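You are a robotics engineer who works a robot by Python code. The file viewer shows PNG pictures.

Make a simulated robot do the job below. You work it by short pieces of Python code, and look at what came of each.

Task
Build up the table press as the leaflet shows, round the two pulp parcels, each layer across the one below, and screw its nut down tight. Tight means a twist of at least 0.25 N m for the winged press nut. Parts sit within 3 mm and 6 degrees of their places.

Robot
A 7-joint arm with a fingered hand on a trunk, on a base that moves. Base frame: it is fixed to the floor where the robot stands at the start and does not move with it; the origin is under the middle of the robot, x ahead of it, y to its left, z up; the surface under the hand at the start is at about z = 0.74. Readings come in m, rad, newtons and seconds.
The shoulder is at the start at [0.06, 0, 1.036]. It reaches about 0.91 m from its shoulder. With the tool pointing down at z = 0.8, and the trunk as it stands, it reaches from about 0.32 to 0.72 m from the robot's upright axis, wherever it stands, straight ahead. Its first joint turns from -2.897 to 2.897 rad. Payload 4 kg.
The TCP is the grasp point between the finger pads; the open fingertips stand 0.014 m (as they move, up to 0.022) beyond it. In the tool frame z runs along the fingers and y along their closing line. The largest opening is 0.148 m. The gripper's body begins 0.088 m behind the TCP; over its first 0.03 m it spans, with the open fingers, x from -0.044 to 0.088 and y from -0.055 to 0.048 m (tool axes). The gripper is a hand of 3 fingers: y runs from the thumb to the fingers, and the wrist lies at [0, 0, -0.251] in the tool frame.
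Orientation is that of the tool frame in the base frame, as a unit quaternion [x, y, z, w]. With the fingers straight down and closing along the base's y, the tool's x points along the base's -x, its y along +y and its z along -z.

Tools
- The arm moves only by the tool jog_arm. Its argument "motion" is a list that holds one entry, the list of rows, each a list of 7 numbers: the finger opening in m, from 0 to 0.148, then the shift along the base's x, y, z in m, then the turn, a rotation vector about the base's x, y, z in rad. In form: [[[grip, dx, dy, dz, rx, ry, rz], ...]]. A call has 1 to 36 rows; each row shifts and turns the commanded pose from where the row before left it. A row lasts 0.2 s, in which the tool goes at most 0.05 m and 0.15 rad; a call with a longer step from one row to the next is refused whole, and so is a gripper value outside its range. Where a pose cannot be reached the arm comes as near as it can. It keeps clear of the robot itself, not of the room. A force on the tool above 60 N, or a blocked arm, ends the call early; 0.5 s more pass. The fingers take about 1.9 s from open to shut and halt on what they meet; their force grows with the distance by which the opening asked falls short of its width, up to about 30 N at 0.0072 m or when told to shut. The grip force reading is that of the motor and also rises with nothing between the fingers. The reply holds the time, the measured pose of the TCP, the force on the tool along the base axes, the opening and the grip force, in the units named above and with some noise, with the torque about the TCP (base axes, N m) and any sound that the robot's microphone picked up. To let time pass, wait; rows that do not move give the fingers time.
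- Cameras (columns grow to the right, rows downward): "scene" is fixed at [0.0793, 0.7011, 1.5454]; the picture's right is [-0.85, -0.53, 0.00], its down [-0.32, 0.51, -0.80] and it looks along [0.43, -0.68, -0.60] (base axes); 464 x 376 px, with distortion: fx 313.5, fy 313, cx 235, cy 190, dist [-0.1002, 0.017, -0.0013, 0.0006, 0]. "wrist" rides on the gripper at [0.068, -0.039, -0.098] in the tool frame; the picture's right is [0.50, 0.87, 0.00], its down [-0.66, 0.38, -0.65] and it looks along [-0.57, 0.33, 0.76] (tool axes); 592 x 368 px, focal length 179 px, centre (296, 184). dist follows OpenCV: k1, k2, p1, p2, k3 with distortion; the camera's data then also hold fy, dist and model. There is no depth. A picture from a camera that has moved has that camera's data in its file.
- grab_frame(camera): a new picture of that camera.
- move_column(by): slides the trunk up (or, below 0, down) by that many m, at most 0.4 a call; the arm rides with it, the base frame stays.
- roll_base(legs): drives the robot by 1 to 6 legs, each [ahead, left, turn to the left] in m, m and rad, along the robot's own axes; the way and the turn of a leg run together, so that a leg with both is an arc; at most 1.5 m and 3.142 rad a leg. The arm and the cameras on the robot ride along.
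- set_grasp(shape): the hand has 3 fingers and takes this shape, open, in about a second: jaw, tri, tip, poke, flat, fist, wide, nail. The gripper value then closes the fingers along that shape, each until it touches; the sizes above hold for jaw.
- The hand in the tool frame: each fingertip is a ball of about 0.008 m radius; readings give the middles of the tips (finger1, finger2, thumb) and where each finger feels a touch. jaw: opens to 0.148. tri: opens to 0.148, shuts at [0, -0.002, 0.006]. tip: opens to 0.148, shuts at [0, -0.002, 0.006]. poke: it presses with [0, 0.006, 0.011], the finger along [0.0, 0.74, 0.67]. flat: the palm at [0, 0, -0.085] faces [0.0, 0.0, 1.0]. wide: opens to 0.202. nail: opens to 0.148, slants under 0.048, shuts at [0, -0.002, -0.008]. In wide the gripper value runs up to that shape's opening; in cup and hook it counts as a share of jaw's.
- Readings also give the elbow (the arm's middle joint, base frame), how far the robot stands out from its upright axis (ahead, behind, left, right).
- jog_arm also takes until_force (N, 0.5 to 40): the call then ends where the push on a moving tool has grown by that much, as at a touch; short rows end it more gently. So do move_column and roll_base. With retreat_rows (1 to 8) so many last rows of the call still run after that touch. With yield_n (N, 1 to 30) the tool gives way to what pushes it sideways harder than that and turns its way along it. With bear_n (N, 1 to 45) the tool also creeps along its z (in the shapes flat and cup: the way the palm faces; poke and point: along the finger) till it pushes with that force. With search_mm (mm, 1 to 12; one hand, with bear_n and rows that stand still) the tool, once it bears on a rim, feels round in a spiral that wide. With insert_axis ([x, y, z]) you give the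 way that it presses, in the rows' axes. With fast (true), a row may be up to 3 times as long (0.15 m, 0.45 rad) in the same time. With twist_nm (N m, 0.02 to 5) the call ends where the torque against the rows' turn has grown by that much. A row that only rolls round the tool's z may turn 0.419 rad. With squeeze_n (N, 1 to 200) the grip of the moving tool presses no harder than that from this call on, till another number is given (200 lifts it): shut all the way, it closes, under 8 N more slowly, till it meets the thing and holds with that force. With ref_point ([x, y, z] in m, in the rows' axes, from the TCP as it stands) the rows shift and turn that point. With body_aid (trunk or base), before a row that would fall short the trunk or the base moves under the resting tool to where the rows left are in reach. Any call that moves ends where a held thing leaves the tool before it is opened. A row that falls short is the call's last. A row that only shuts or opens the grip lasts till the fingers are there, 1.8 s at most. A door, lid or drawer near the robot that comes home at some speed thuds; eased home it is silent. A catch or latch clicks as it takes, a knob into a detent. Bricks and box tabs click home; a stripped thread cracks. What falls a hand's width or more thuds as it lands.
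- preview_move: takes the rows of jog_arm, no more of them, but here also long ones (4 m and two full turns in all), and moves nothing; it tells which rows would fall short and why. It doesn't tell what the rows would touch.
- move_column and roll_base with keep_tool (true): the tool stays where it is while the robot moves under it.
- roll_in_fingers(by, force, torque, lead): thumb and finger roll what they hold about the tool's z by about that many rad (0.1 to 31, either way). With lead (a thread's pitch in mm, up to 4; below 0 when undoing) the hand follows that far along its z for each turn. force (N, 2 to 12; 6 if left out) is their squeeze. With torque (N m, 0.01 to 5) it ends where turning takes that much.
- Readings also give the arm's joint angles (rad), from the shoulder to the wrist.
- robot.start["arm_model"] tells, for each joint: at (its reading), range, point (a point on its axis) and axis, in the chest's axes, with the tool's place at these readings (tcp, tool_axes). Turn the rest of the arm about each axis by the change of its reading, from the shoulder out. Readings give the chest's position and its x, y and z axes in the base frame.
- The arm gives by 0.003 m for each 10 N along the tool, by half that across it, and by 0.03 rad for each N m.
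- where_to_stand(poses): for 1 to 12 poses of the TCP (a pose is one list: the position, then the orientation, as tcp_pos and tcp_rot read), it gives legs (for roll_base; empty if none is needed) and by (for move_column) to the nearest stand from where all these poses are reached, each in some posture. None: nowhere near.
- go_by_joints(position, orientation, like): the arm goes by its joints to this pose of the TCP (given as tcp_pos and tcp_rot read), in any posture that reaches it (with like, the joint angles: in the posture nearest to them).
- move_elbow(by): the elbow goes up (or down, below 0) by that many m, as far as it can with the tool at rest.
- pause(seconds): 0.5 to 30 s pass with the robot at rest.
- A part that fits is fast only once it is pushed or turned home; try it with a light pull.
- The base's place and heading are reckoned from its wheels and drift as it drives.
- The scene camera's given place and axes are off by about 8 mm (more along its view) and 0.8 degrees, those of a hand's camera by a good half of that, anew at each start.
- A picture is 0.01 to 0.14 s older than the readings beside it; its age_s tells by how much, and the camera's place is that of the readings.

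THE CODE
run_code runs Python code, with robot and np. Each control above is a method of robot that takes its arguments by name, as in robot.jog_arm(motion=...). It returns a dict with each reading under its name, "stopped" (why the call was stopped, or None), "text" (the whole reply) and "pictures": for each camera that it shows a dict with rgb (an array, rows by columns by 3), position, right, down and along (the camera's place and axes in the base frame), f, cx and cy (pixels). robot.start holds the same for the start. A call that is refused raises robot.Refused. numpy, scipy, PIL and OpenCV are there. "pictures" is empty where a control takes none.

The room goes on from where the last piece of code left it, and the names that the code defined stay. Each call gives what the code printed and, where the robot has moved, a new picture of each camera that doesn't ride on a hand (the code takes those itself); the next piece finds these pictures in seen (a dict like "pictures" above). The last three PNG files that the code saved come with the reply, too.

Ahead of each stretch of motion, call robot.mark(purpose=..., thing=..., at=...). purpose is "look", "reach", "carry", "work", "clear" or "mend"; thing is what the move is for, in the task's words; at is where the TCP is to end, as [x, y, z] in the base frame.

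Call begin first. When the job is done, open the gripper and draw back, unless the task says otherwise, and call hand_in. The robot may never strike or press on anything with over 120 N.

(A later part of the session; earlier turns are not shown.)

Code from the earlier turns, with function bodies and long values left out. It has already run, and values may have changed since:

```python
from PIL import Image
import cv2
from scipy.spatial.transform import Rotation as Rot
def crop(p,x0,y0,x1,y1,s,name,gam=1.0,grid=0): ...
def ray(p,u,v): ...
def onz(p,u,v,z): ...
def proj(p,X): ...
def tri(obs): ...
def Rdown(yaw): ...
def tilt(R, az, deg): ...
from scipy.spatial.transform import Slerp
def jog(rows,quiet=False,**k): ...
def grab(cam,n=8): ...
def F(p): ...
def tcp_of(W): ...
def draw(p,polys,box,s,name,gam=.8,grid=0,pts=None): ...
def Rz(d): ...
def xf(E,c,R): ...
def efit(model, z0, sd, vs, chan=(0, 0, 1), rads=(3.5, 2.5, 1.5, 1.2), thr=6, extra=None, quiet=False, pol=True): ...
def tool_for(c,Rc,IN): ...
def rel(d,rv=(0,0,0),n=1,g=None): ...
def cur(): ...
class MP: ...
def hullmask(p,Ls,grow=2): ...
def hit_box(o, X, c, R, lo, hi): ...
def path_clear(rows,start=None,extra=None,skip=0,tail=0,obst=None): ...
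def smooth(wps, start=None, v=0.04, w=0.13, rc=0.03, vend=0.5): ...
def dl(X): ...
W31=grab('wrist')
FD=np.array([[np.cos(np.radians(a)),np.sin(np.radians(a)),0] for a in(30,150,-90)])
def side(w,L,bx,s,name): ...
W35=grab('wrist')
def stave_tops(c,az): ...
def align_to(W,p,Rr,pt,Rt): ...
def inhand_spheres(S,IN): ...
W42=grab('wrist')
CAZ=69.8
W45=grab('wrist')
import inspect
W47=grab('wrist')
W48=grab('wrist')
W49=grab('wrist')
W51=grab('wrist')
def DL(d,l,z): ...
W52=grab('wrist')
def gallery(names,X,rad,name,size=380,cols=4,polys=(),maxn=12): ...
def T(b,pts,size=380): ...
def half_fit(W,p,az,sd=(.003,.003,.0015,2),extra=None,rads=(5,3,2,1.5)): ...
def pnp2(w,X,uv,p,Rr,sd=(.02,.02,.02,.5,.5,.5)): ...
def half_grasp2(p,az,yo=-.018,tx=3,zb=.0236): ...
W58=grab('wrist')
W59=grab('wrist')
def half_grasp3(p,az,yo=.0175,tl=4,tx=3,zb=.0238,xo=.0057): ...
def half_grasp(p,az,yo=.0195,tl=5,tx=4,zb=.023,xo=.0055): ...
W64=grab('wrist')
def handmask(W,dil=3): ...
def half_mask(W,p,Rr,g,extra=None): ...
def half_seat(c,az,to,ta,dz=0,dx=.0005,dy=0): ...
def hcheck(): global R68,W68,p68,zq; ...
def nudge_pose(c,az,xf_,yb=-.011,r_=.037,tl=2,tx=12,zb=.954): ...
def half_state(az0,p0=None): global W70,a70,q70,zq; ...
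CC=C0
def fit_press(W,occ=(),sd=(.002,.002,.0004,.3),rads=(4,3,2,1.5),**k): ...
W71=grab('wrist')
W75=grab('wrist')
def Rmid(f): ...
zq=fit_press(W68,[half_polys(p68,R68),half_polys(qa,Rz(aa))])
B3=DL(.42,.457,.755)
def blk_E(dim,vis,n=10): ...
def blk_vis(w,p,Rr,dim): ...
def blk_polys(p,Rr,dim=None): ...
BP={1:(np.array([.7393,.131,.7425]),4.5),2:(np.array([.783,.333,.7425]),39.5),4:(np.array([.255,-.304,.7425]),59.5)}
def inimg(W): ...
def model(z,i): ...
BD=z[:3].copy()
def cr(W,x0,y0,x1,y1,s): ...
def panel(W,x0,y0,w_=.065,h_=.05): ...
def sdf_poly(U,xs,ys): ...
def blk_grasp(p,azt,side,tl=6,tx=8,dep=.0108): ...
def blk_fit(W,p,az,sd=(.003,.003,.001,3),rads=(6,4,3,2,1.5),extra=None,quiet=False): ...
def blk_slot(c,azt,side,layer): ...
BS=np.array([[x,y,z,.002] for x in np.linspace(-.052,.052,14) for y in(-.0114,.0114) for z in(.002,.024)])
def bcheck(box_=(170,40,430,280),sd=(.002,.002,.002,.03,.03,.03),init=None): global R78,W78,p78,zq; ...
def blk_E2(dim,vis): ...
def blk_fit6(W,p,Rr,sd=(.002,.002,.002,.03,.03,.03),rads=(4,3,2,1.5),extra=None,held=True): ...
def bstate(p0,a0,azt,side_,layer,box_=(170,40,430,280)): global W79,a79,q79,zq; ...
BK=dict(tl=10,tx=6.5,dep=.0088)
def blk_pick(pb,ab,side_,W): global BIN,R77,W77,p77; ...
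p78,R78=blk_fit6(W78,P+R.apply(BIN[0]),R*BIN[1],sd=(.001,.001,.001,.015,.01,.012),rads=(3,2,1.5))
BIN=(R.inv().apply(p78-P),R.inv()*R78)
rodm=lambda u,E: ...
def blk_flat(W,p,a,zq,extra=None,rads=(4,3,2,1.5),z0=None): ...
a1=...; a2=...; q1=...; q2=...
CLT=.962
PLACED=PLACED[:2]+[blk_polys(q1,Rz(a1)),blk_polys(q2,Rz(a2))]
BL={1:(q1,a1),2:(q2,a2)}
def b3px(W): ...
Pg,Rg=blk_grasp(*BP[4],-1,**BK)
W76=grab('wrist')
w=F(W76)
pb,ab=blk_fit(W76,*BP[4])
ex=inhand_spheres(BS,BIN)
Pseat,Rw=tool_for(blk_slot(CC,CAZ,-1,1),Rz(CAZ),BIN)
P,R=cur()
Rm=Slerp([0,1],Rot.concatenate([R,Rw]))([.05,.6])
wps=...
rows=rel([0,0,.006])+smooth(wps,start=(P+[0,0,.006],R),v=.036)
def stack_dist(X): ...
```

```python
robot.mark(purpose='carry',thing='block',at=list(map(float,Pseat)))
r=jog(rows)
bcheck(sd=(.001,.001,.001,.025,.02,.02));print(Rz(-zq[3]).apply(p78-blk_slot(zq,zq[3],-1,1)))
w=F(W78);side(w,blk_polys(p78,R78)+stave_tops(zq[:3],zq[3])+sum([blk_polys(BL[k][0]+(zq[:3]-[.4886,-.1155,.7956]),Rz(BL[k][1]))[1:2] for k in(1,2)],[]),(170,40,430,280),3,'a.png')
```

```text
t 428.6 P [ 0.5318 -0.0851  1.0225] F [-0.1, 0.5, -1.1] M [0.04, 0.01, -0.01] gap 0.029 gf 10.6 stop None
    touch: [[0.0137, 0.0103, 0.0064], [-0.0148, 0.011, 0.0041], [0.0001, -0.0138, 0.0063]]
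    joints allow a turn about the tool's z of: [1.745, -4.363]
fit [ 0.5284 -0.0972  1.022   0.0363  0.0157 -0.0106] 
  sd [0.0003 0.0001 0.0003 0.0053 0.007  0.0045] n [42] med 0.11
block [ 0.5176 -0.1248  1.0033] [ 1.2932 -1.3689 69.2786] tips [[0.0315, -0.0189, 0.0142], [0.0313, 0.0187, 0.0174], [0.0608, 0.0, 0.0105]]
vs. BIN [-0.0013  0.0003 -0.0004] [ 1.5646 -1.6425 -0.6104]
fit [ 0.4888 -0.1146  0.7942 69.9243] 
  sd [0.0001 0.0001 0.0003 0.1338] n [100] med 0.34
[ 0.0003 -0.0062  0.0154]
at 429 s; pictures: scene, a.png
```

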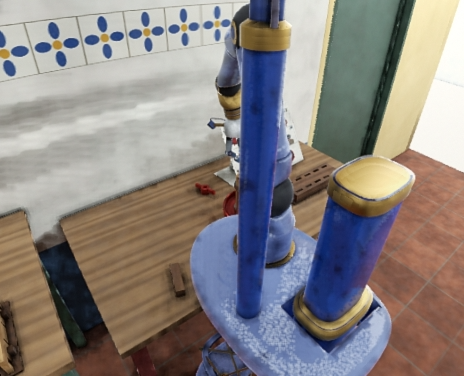

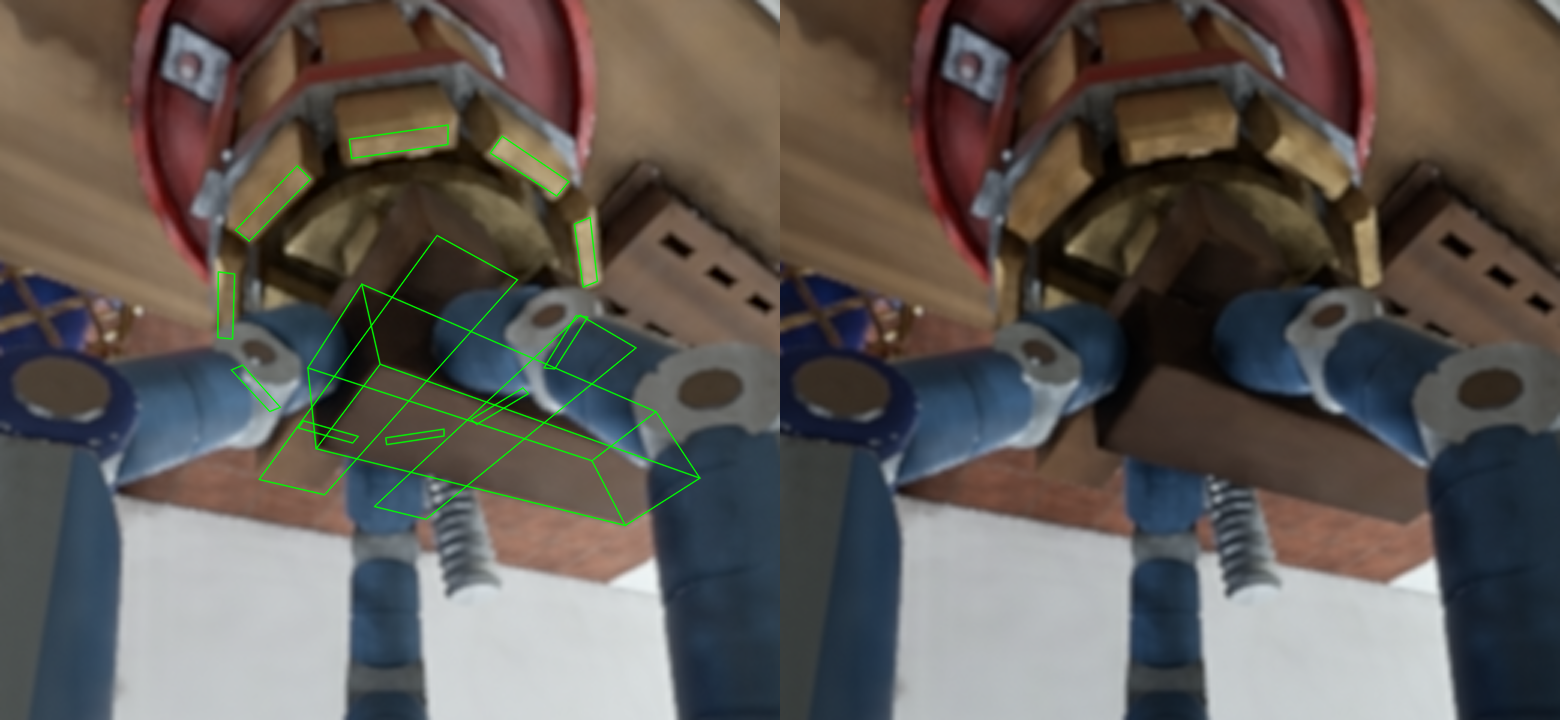

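```python
w=F(W78);hs=hullmask(w,[blk_polys(p78,R78)],2)
for z0 in(.9605,.9625):
    q2,a2=blk_flat(W78,blk_slot(zq,zq[3]-90,1,0)*[1,1,0]+[0,0,z0]+DL(.001,.001,0),-21.3,zq,lambda u,E:~hs[0].contains_points(u))
    print(z0,'b2',Rz(90-zq[3]).apply(q2-blk_slot(zq,zq[3]-90,1,0))[:2],a2+90-zq[3])
bx=(245,85,365,215);Image.fromarray(np.hstack([draw(w,blk_polys(q2,Rz(a2)),bx,6,None,gam=.55),crop(w,*bx,6,None,gam=.55)])).save('a.png')
```

```text
fit [  0.4985  -0.0893 -21.1094] 
  sd [0.0001 0.0001 0.158 ] n [44] med 0.25
0.9605 b2 [0.0004 0.0027] -1.033700117477224
fit [  0.4994  -0.0888 -20.9951] 
  sd [0.0001 0.0001 0.1499] n [49] med 0.16
0.9625 b2 [0.0011 0.0036] -0.9194026606589603
at 429 s; pictures: a.png
```

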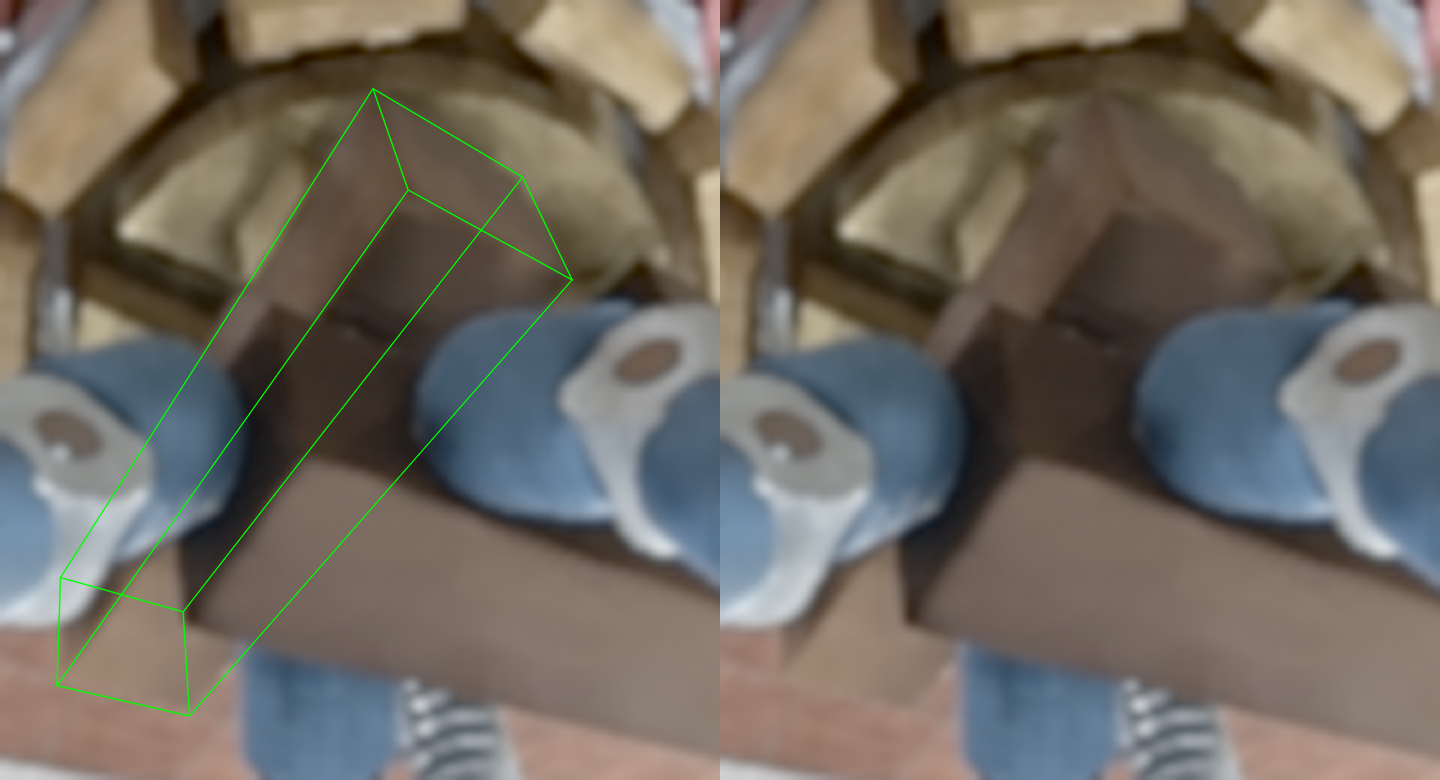

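```python
zq78=zq.copy();zq79=fit_press(W79,PLACED);W80=W78
def joint_blk(Ws,zqs,daz,side_,layer,occs,init=(0,0,0,0),sdz=.002,sdim=.0005,rads=(4,3,2,1.5)):
    ms=[];vs=[]
    for W,zq_,occ in zip(Ws,zqs,occs):
        w=F(W);m0=inimg(W);hs=hullmask(w,occ,2) if occ else []
        def m(u,E,w=w,m0=m0,hs=hs):
            ok=m0(u,E)&~hit_box(w['position'],E[:,:3],CC,Rz(0),[-.009,-.009,0],[.009,.009,.258])
            for h in hs: ok&=~h.contains_points(u)
            return ok
        ms.append((w,m));vs.append(blk_vis(w,blk_slot(zq_,zq_[3]+daz,side_,layer),Rz(zq_[3]+daz),BD))
    def pose(z,i):
        a=zqs[i][3]+daz;return blk_slot(zqs[i],a,side_,layer)+Rz(a).apply(z[:3])+[0,0,zqs[i][2]-.7945],Rz(a+z[3])
    z=efit(lambda z,i:xf(blk_E2(BD+z[4:7],vs[i]),*pose(z,i)),[*init,0,0,0],[.002,.002,sdz,2,sdim,sdim,sdim],ms,chan=None,rads=rads,thr=3)
    return z,pose
z2,pose2=joint_blk([W79,W80],[zq79,zq78],-90,1,0,[None,[blk_polys(p78,R78)]],init=(0,.002,-.001,-1.3))
z2,pose2=joint_blk([W79,W80],[zq79,zq78],-90,1,0,[None,[blk_polys(p78,R78)]],init=(0,.002,-.001,-1.3),sdim=.0015)
ims=[draw(F(W),blk_polys(*pose2(z2,i),BD+z2[4:7]),bx,5.5,None,gam=.55) for i,(W,bx) in enumerate([(W79,(270,90,410,220)),(W80,(235,85,375,215))])]
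Image.fromarray(np.hstack(ims)).save('a.png')
```

```text
fit [ 0.4886 -0.1155  0.7953 70.2179] 
  sd [0.0001 0.0001 0.0003 0.1139] n [104] med 0.42
fit [-0.      0.0023 -0.0028 -1.2936  0.      0.0004  0.0008] 
  sd [0.0002 0.0001 0.0003 0.1663 0.0004 0.0002 0.0004] n [54, 44] med 0.26
fit [ 0.      0.0023 -0.0027 -1.2893 -0.0001  0.0005  0.0007] 
  sd [0.0003 0.0001 0.0004 0.1726 0.0005 0.0002 0.0004] n [54, 44] med 0.26
at 429 s; pictures: a.png
```

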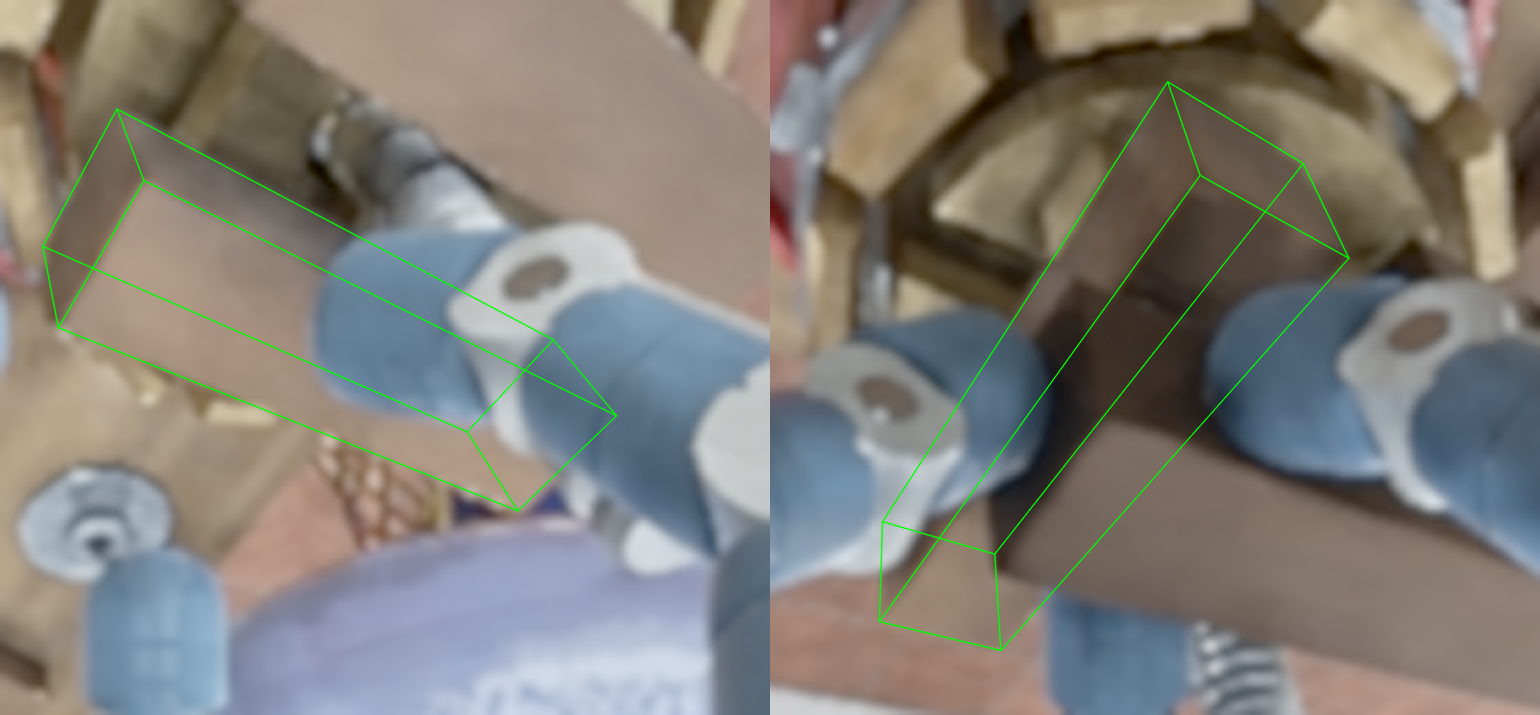

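```python
BD=np.array([.1084,.027,.0265]);CLT=.9595
P,R=tcp_of(W78);p78,R78=blk_fit6(W78,p78,R78,sd=(.001,.001,.001,.015,.01,.012),rads=(3,2,1.5))
BIN=(R.inv().apply(p78-P),R.inv()*R78)
pt=blk_slot(zq,zq[3],-1,1)+[0,0,zq[2]-.7945+.006]+DL(-.0003,.0005,0);Rt=Rz(zq[3])
d,rv=align_to(W78,p78,R78,pt,Rt);print(d,rv)
r=jog(rel(d*[1,1,.5],rv,1)+rel(d*[0,0,.5]))
if not r['stopped']: r=jog(rel([0,0,-.009],n=4),until_force=3)
bcheck(sd=(.001,.001,.001,.015,.015,.015));print(Rz(-zq[3]).apply(p78-blk_slot(zq,zq[3],-1,1)))
```

```text
fit [ 0.5277 -0.0975  1.0207 -0.0032  0.0033  0.006 ] 
  sd [0.0004 0.0002 0.0004 0.005  0.0068 0.0042] n [40] med 0.11
block [ 0.517  -0.1251  1.0021] [ 1.4094 -1.1323 69.6171] tips [[0.0319, -0.0194, 0.0155], [0.0319, 0.0181, 0.0186], [0.0613, -0.0007, 0.0119]]
[-0.006   0.0034 -0.0113] [-0.027  -0.0162  0.0051]
t 429.5 P [ 0.5257 -0.0829  1.0126] F [0.2, 0.6, -1.5] M [0.03, -0.03, 0.02] gap 0.0295 gf 10.3 stop None
    touch: [[0.014, 0.0103, 0.0054], [-0.0145, 0.0111, 0.0049], [-0.0003, -0.013, 0.0062]]
    joints allow a turn about the tool's z of: [1.745, -4.363]
t 430.9 P [ 0.5266 -0.0828  1.0083] F [0.2, 0.4, 0.4] M [0.0, 0.01, -0.01] gap 0.0286 gf 12.9 stop stopped in row 4: the force on the tool changed by as much as was asked; the commanded pose now lies on the row's line, as far along as the tool got
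    touch: [[0.0149, 0.0097, 0.0048], [-0.0151, 0.0108, 0.0053], [0.0002, -0.013, 0.0062]]
    joints allow a turn about the tool's z of: [1.745, -4.363]
    stopped in row 4: the force on the tool changed by as much as was asked; the commanded pose now lies on the row's line, as far along as the tool got
fit [ 0.5203 -0.0948  1.0058 -0.0007  0.0044  0.0154] 
  sd [0.0005 0.0003 0.0005 0.0056 0.0071 0.0045] n [39] med 0.15
block [ 0.5104 -0.1232  0.9878] [ 0.1299  0.0728 70.8967] tips [[0.033, -0.019, 0.0168], [0.0319, 0.0179, 0.0189], [0.0612, -0.0018, 0.0116]]
vs. BIN [-0.0003  0.0005 -0.0001] [0.223  0.1238 0.8818]
fit [ 0.4879 -0.1157  0.7948 69.8122] 
  sd [0.0001 0.0001 0.0002 0.1244] n [104] med 0.38
[0.0007 0.0006 0.0018]
at 431 s; pictures: scene, a.png
```

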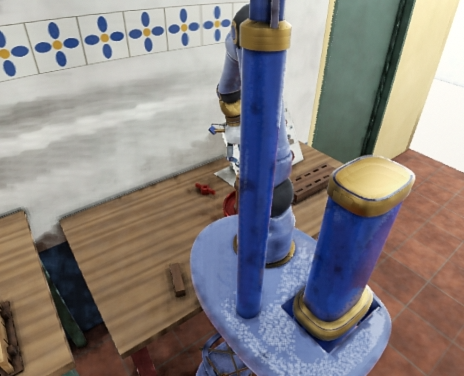

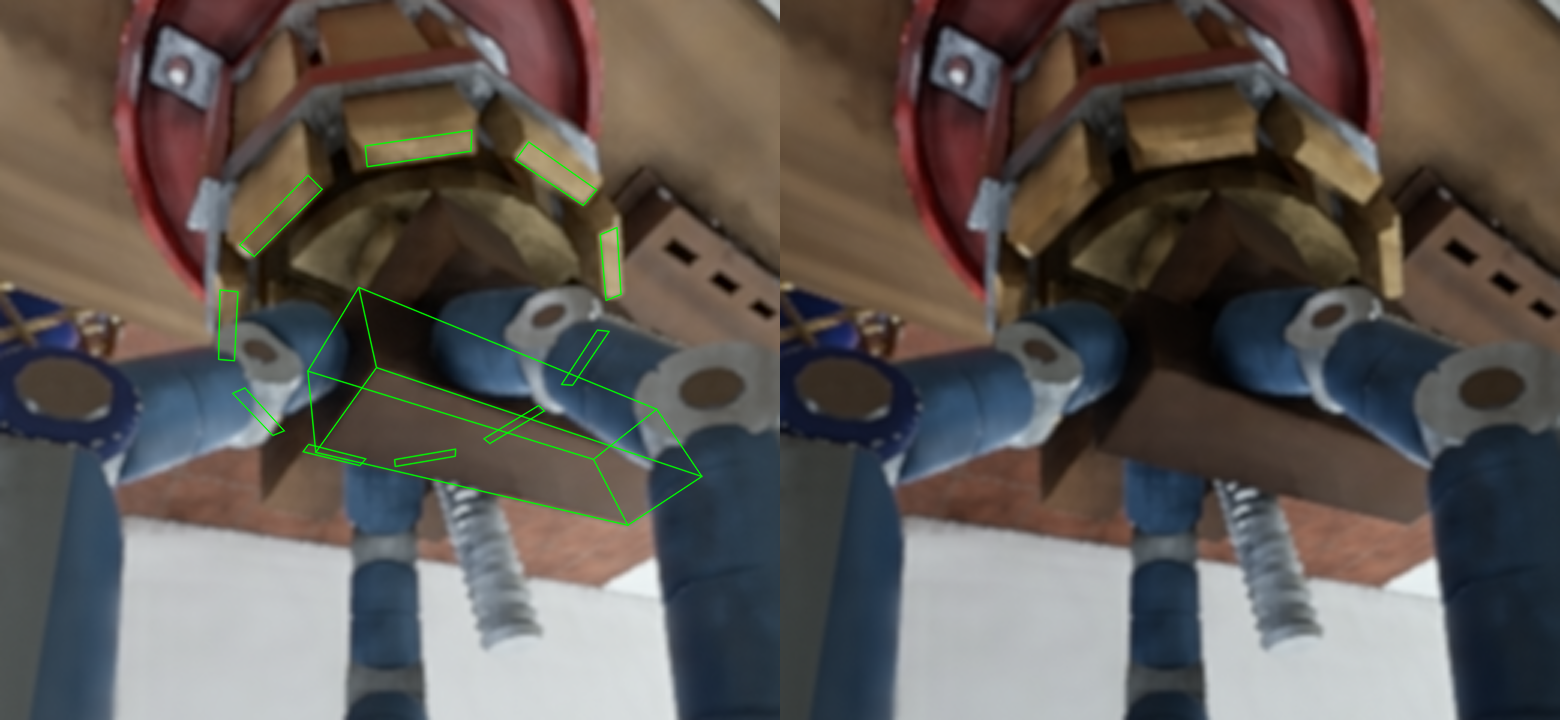

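```python
P,R=cur();zc=zq.copy();p4=p78.copy()
robot.mark(purpose='clear',thing='block',at=list(map(float,P+DL(0,.025,0))))
r=jog(rel([0,0,0],n=1,g=0),squeeze_n=4)
r=jog(rel([0,0,.0003],g=.048)+rel(DL(0,.001,.002),g=.048))
P,R=cur()
Rn=tilt(tilt(Rdown(zc[3]+90+4),zc[3]+180,14),zc[3]+90,3);Bt=np.array([zc[0],zc[1],.980])+Rz(zc[3]-90).apply([-.001,.0243+.0023+.0135+.0076+.004,0])
Pn=Bt-Rn.apply(FD[1]*.031+[0,0,.005]);print([Rz(90-zc[3]).apply(Pn+Rn.apply(e*.031+[0,0,.005])-zc[:3]*[1,1,0]).round(4).tolist() for e in FD],Rz(90-zc[3]).apply(Pn-P))
rows=smooth([(Pn*[1,1,0]+[0,0,P[2]+.002]+DL(0,.003,0),Rn,.048),(Pn,Rn,.048)],v=.02);print(path_clear(rows).min())
robot.mark(purpose='mend',thing='block',at=list(map(float,Pn-DL(0,.0063,0))))
r=jog(rows)
W81=grab('wrist');w=F(W81);P,R=tcp_of(W81)
def slotpolys(zq_,daz,side_,layer,off=(0,0,0,0)):
    a=zq_[3]+daz;return blk_polys(blk_slot(zq_,a,side_,layer)+Rz(a).apply(off[:3])+[0,0,zq_[2]-.7945],Rz(a+off[3]))
zq81=fit_press(W81,PLACED+[slotpolys(zc,0,-1,1)])
z4,pose4=joint_blk([W81],[zq81],0,-1,1,[None],sdz=.0003,sdim=.0001)
z2,pose2=joint_blk([W81],[zq81],-90,1,0,[[blk_polys(*pose4(z4,0))]],init=(0,.0023,0,-1.3),sdz=.0003,sdim=.0001)
q,Rq=pose2(z2,0);print([Rq.inv().apply(P+R.apply(t)-q).round(4).tolist() for t in r['fingertips']])
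side(w,blk_polys(*pose4(z4,0))+blk_polys(q,Rq)+stave_tops(zq81[:3],zq81[3]),(200,60,460,300),3,'a.png')
```

```text
t 431.6 P [ 0.5267 -0.0828  1.0086] F [-0.2, -0.4, -0.1] M [0.02, 0.0, 0.01] gap 0.03 gf 3.3 stop None
    mean force: [0.23, -0.09, 0.24]
    touch: [[0.0136, 0.01, 0.006], [-0.0154, 0.0108, 0.0058], -]
    joints allow a turn about the tool's z of: [1.745, -4.363]
t 432.9 P [ 0.5263 -0.0818  1.0108] F [0.8, -1.3, 0.3] M [-0.01, 0.0, -0.02] gap 0.0477 gf 0.1 stop None
    joints allow a turn about the tool's z of: [1.745, -4.363]
[[0.0524, 0.0553, 0.9763], [-0.001, 0.0517, 0.98], [0.0219, 0.0985, 0.9671]] [ 0.0005  0.0245 -0.0317]
0.013997136014010024
t 434.6 P [ 0.5345 -0.0583  0.9781] F [0.3, 0.3, -0.3] M [-0.02, 0.04, 0.02] gap 0.0477 gf 0.1 stop None
    touch: [-, [-0.0357, 0.0272, 0.0013], -]
    joints allow a turn about the tool's z of: [2.967, -4.538]
fit [ 0.4875 -0.1167  0.7942 69.642 ] 
  sd [0.0001 0.0001 0.0002 0.1258] n [109] med 0.51
fit [-0.0002  0.0008 -0.      1.3447 -0.     -0.0006  0.0012] 
  sd [0.0004 0.0003 0.0003 0.2184 0.0001 0.0003 0.0002] n [54] med 0.13
fit [ 0.0001  0.003   0.      0.0728 -0.      0.      0.001 ] 
  sd [0.0007 0.0003 0.0003 0.3573 0.0001 0.0001 0.0003] n [18] med 0.19
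[[0.0533, 0.0273, 0.0141], [-0.0016, 0.0238, 0.0191], [0.0215, 0.0723, 0.0045]]
at 435 s; pictures: scene, a.png
```

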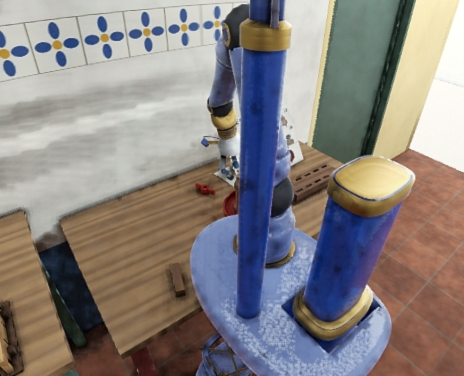

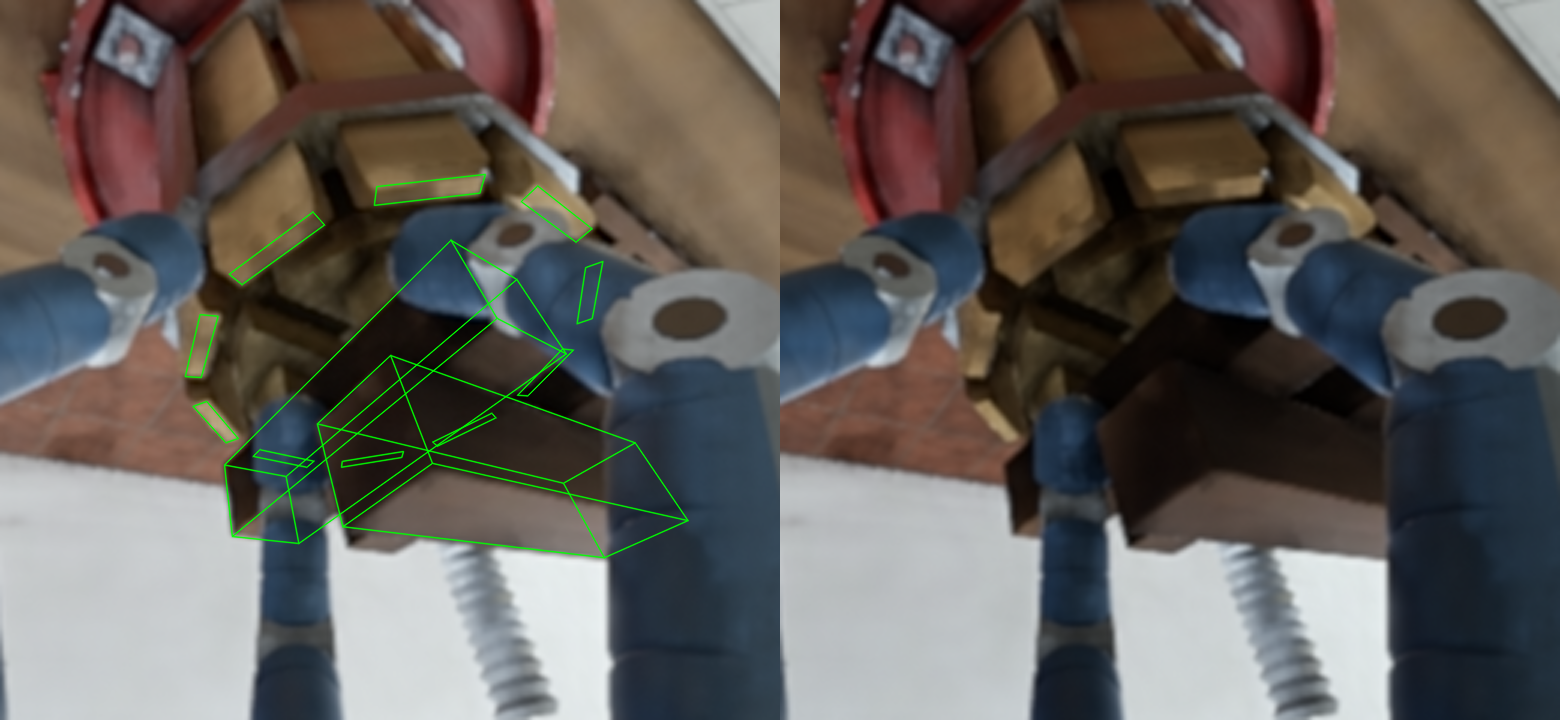

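```python
t=np.array([-0.0357,0.0272,0.0013]);print(Rz(90-zq81[3]).apply(P+R.apply(t)-zq81[:3]*[1,1,0]),[Rz(90-zq81[3]).apply(P+R.apply(t)-zq81[:3]*[1,1,0]) for t in r['fingertips']])
bx=(265,130,395,255);Image.fromarray(np.hstack([draw(w,slotpolys(zq81,-90,1,0)+slotpolys(zq81,-90,-1,0)[1:2],bx,6,None,gam=.45),crop(w,*bx,6,None,gam=.45)])).save('a.png')
```

```text
[-0.0088  0.0406  0.985 ] [array([0.0534, 0.0547, 0.9733]), array([-0.0015,  0.051 ,  0.9783]), array([0.0215, 0.0996, 0.9637])]
at 435 s; pictures: a.png
```

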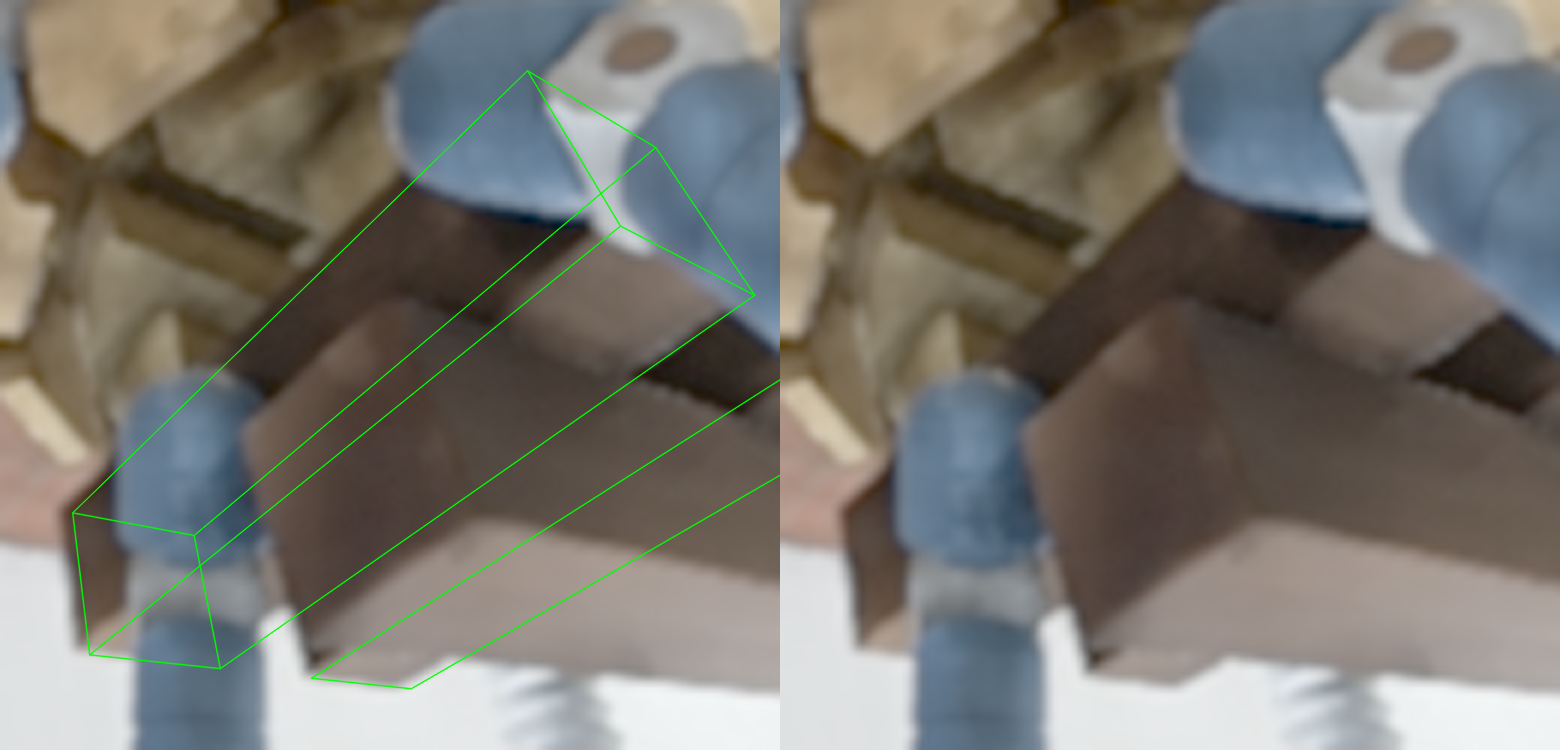

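```python
r=jog(rel(DL(0,-.0024,0),n=2))
W82=grab('wrist');w=F(W82);P,R=tcp_of(W82)
zq82=fit_press(W82,PLACED+[slotpolys(zc,0,-1,1)])
print([Rz(90-zq82[3]).apply(P+R.apply(t)-zq82[:3]*[1,1,0]) for t in r['fingertips']]);print(r.get('touch'))
z4,pose4=joint_blk([W82],[zq82],0,-1,1,[None],sdz=.0003,sdim=.0001)
bx=(265,130,395,255);Image.fromarray(np.hstack([draw(w,slotpolys(zq82,-90,1,0)+slotpolys(zq82,-90,-1,0)[1:2]+blk_polys(*pose4(z4,0)),bx,6,None,gam=.45),crop(w,*bx,6,None,gam=.45)])).save('a.png')
```

```text
t 435.4 P [ 0.5332 -0.0617  0.9782] F [0.7, 0.0, 1.0] M [-0.01, 0.0, -0.03] gap 0.0472 gf 0.1 stop None
    touch: [-, [-0.0364, 0.0263, 0.0004], -]
    joints allow a turn about the tool's z of: [2.967, -4.538]
fit [ 0.4879 -0.1153  0.794  69.5985] 
  sd [0.0001 0.0002 0.0002 0.143 ] n [105] med 0.4
[array([0.0539, 0.0528, 0.973 ]), array([-0.0024,  0.0491,  0.9773]), array([0.022 , 0.0977, 0.9633])]
[None, [-0.0364, 0.0263, 0.0004], None]
fit [-0.0003  0.001  -0.      1.5302 -0.     -0.      0.0013] 
  sd [0.0004 0.0003 0.0003 0.2175 0.0001 0.0001 0.0002] n [50] med 0.14
at 435 s; pictures: scene, a.png
```

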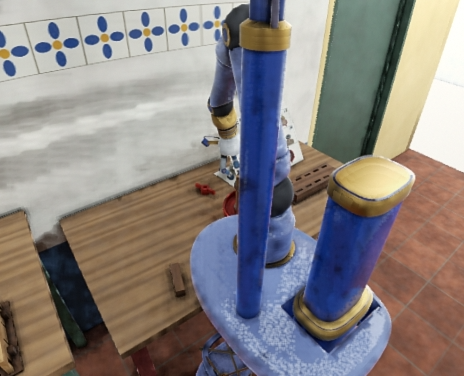

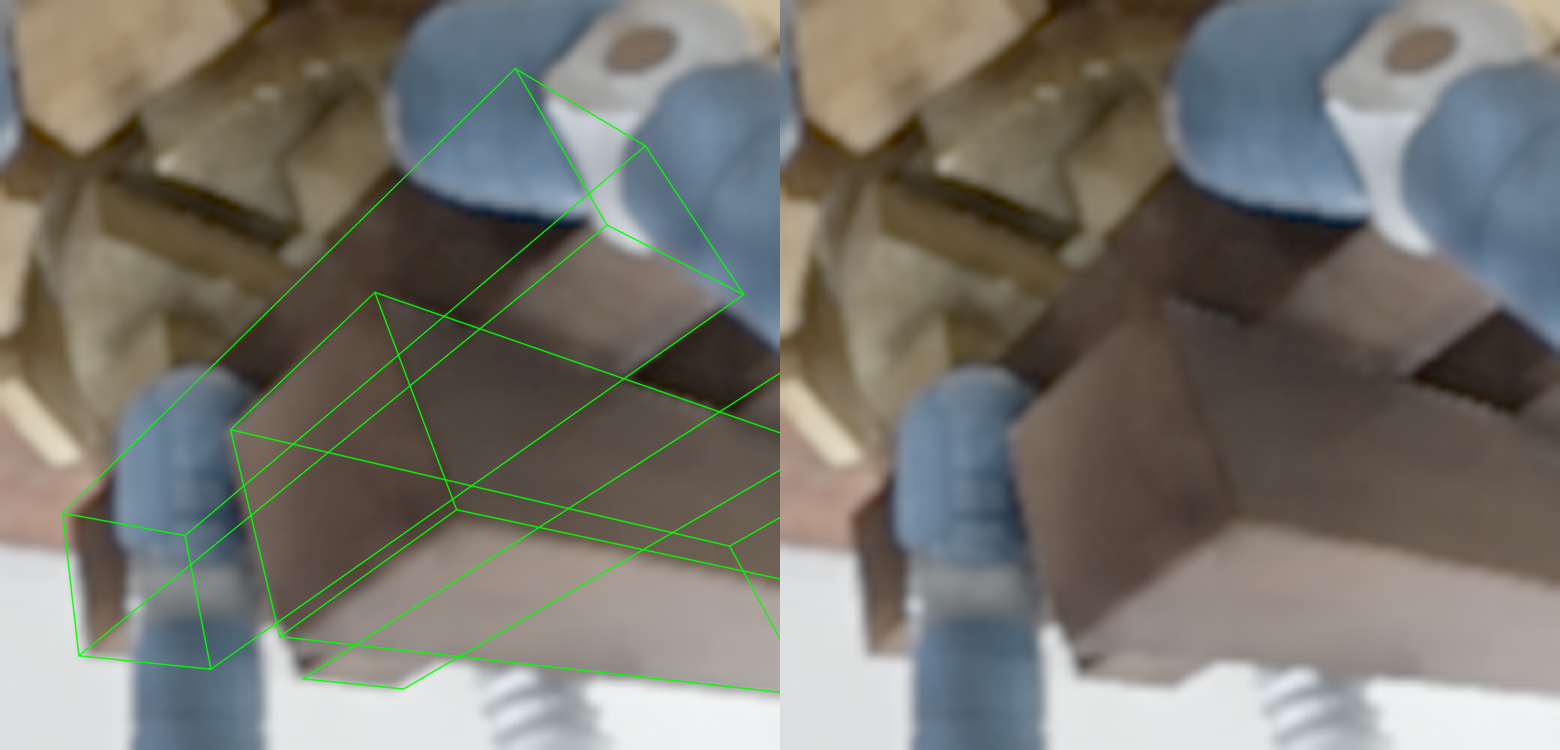

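```python
X=np.array([onz(F(W79),*u,.769) for u in T((233,184,54),[(105,172),(130,148),(320,220),(305,248)])]);print(X,X.mean(0))
v=X[:2].mean(0)-X[2:].mean(0);a3=np.degrees(np.arctan2(v[1],v[0]));p3=X.mean(0)*[1,1,0]+[0,0,.7425]
Ws=[W79,W35,W31,W71];vis=[blk_vis(F(W),p3,Rz(a3),BD) for W in Ws]
def m3(W):
    m0=inimg(W);a=W['rgb'];bl=cv2.dilate((a[...,2]>1.1*a[...,0]).astype(np.uint8),np.ones((7,7),np.uint8))>0
    return lambda u,E:m0(u,E)&~bl[np.clip(u[:,1].astype(int),0,367),np.clip(u[:,0].astype(int),0,591)]
z=efit(lambda z,i:xf(blk_E(BD,vis[i]),[z[0],z[1],.7425],Rz(z[2])),[*p3[:2],a3],[.004,.004,4],[(F(W),m3(W)) for W in Ws],chan=None,rads=(5,3,2,1.5),thr=3)
BP[3]=(np.array([*z[:2],.7425]),z[2]);print(dl(BP[3][0]))
gallery(['W79','W35','W31','W71'],B3,.075,'a.png',polys=blk_polys(BP[3][0],Rz(z[2])))
gallery(['W52','W49','W51','W71','W72','W75','W76','W77','W79','W31','W32','W34','W35','W42','W43','W45','W47','W50'],DL(.39,.35,.75),.055,'b.png')
gallery(['W45','W47','W48','W49','W58','W59','W64','W65','W68','W31','W32','W53'],[.746,-.143,.76],.06,'c.png')
```

```text
[[0.5918 0.2488 0.769 ]
 [0.5815 0.2335 0.769 ]
 [0.4966 0.2876 0.769 ]
 [0.5016 0.3089 0.769 ]] [0.5429 0.2697 0.769 ]
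fit [  0.5437   0.2759 -39.2889] 
  sd [0.0002 0.0002 0.2819] n [42, 19, 25, 21] med 0.26
[0.4166 0.4453 0.7425]
at 435 s; pictures: a.png, b.png, c.png
```

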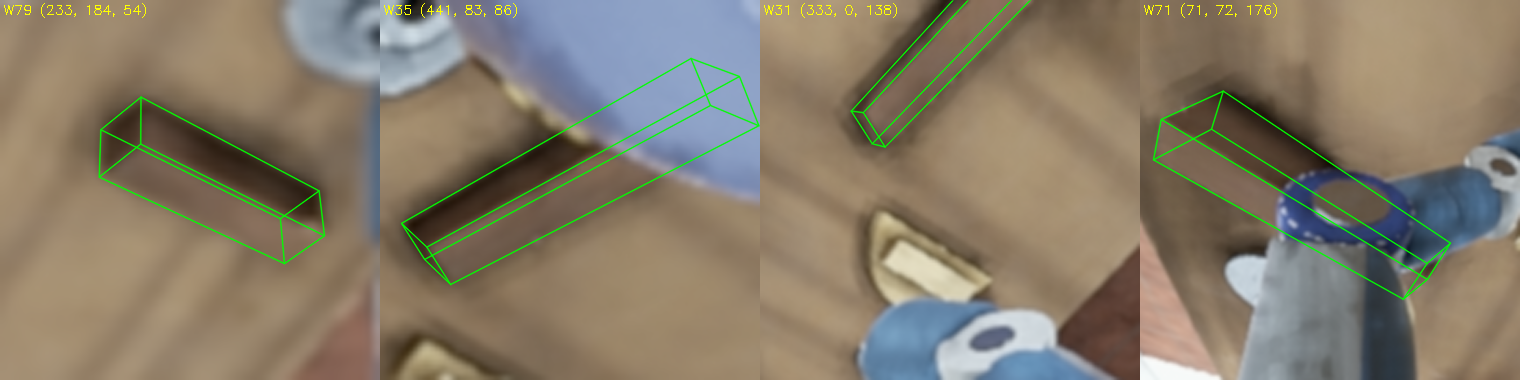

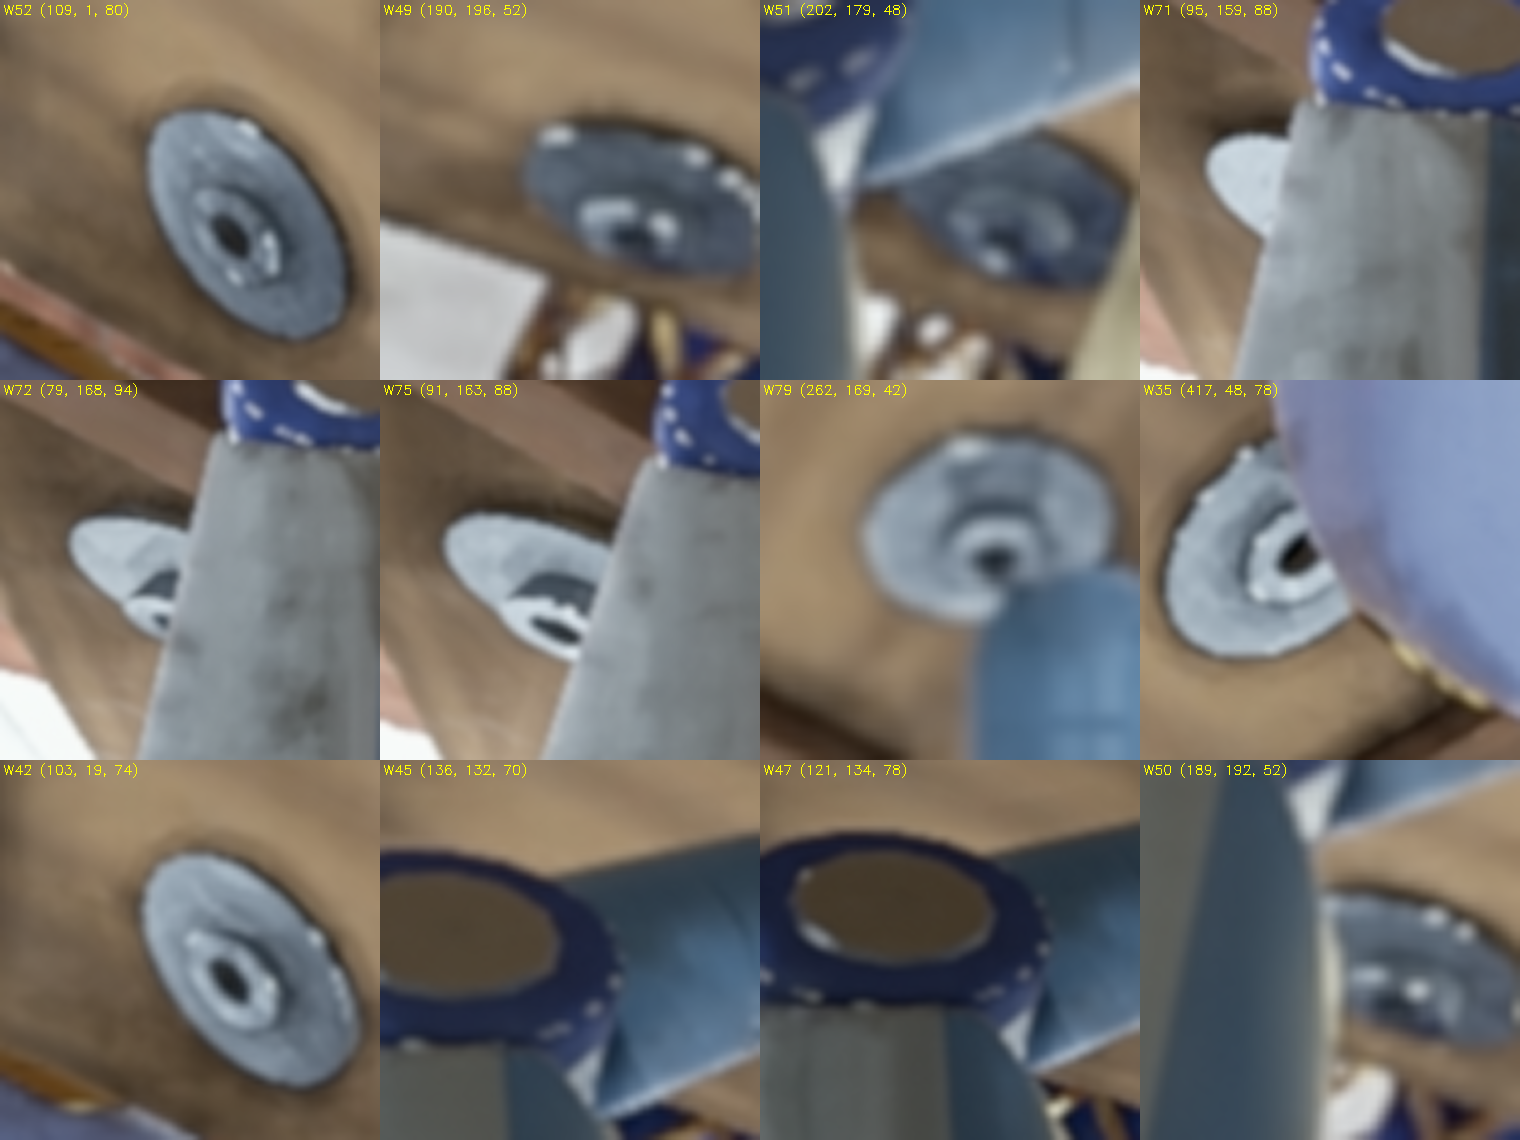

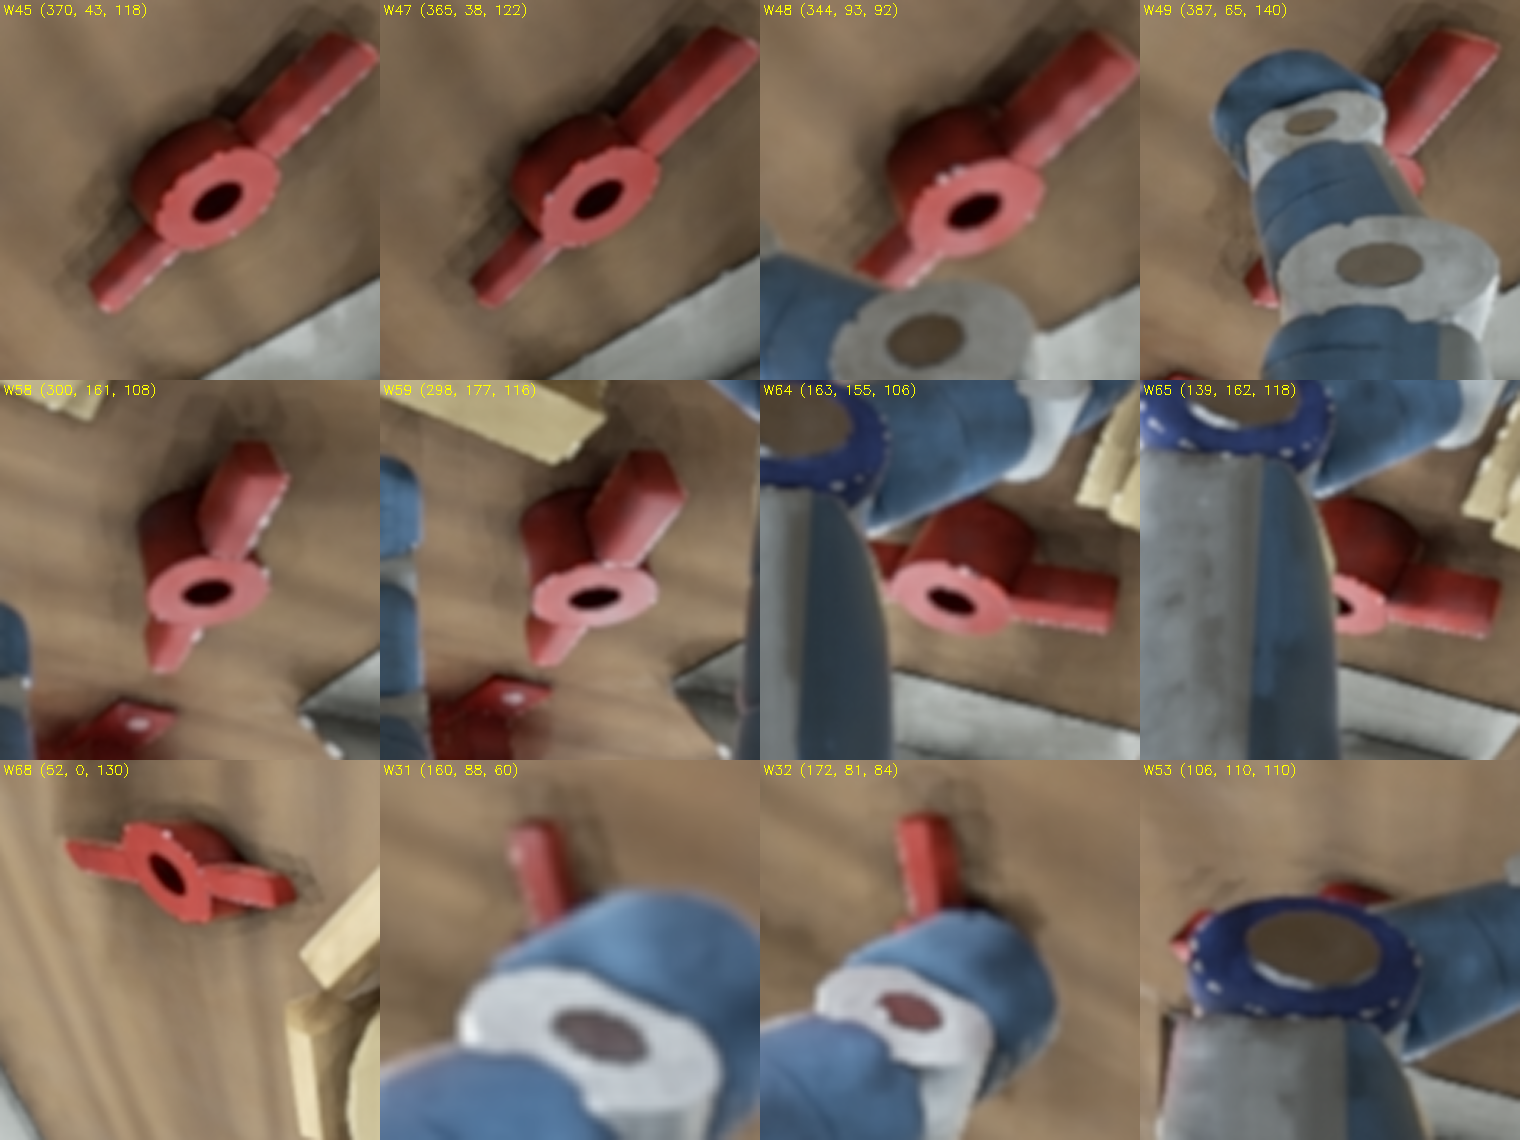

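```python
def ringE(r_,z_,n=32):
    t=np.linspace(0,2*np.pi,n,endpoint=False);c,s=np.cos(t),np.sin(t);o=0*t
    return np.c_[r_*c,r_*s,o+z_,-s,c,o,o,o,o]
def circL(r_,z_,n=33):
    t=np.linspace(0,2*np.pi,n);return np.c_[r_*np.cos(t),r_*np.sin(t),0*t+z_]
# washer: hole centre by triangulation first
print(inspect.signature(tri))
def tri2(obs):
    A=np.zeros((3,3));b=np.zeros(3)
    for w,u in obs:
        d=ray(w,*u);d=d/np.linalg.norm(d);M=np.eye(3)-np.outer(d,d);A+=M;b+=M@w['position']
    X=np.linalg.solve(A,b);return X,[round(float(np.linalg.norm(proj(w,X[None])[0]-u)),1) for w,u in obs]
Xw,e=tri2([(F(W52),T((109,1,80),[(234,237)])[0]),(F(W42),T((103,19,74),[(231,219)])[0]),(F(W79),T((262,169,42),[(235,180)])[0]),(F(W35),T((417,48,78),[(160,170)])[0]),(F(W75),T((91,163,88),[(180,249)])[0]),(F(W49),T((190,196,52),[(252,235)])[0])]);print('washer hole',Xw,e,dl(Xw))
Xn,e=tri2([(F(W45),T((370,43,118),[(217,202)])[0]),(F(W47),T((365,38,122),[(218,200)])[0]),(F(W48),T((344,93,92),[(215,210)])[0]),(F(W58),T((300,161,108),[(208,213)])[0]),(F(W59),T((298,177,116),[(215,218)])[0]),(F(W64),T((163,155,106),[(192,221)])[0]),(F(W68),T((52,0,130),[(167,114)])[0])]);print('nut hole',Xn,e,dl(Xn))
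WG=np.array([.039,.004,.016,Xw[2]-.7425,.008])
def washer_polys(p,Rr=Rz(0),g=None):
    R,t,rh,h,ri=WG if g is None else g;return [np.array(p)+Rr.apply(l) for l in(circL(R,t),circL(rh,h),circL(ri,h),circL(R,0),circL(rh,t))]
gallery(['W52','W42','W79','W35','W75','W49','W72','W71'],[*Xw[:2],.75],.048,'a.png',polys=washer_polys([*Xw[:2],.7425])[:3])
gallery(['W45','W47','W48','W58','W59','W64','W65','W68'],[*Xn[:2],.76],.06,'b.png',polys=[Xn+circL(.019,0),Xn+circL(.008,0),Xn*[1,1,0]+circL(.019,.7425)])
```

```text
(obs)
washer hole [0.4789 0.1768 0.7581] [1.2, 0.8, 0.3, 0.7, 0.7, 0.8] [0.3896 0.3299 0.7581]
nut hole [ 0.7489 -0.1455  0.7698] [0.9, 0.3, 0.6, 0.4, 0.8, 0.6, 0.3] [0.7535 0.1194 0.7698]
at 435 s; pictures: a.png, b.png
```

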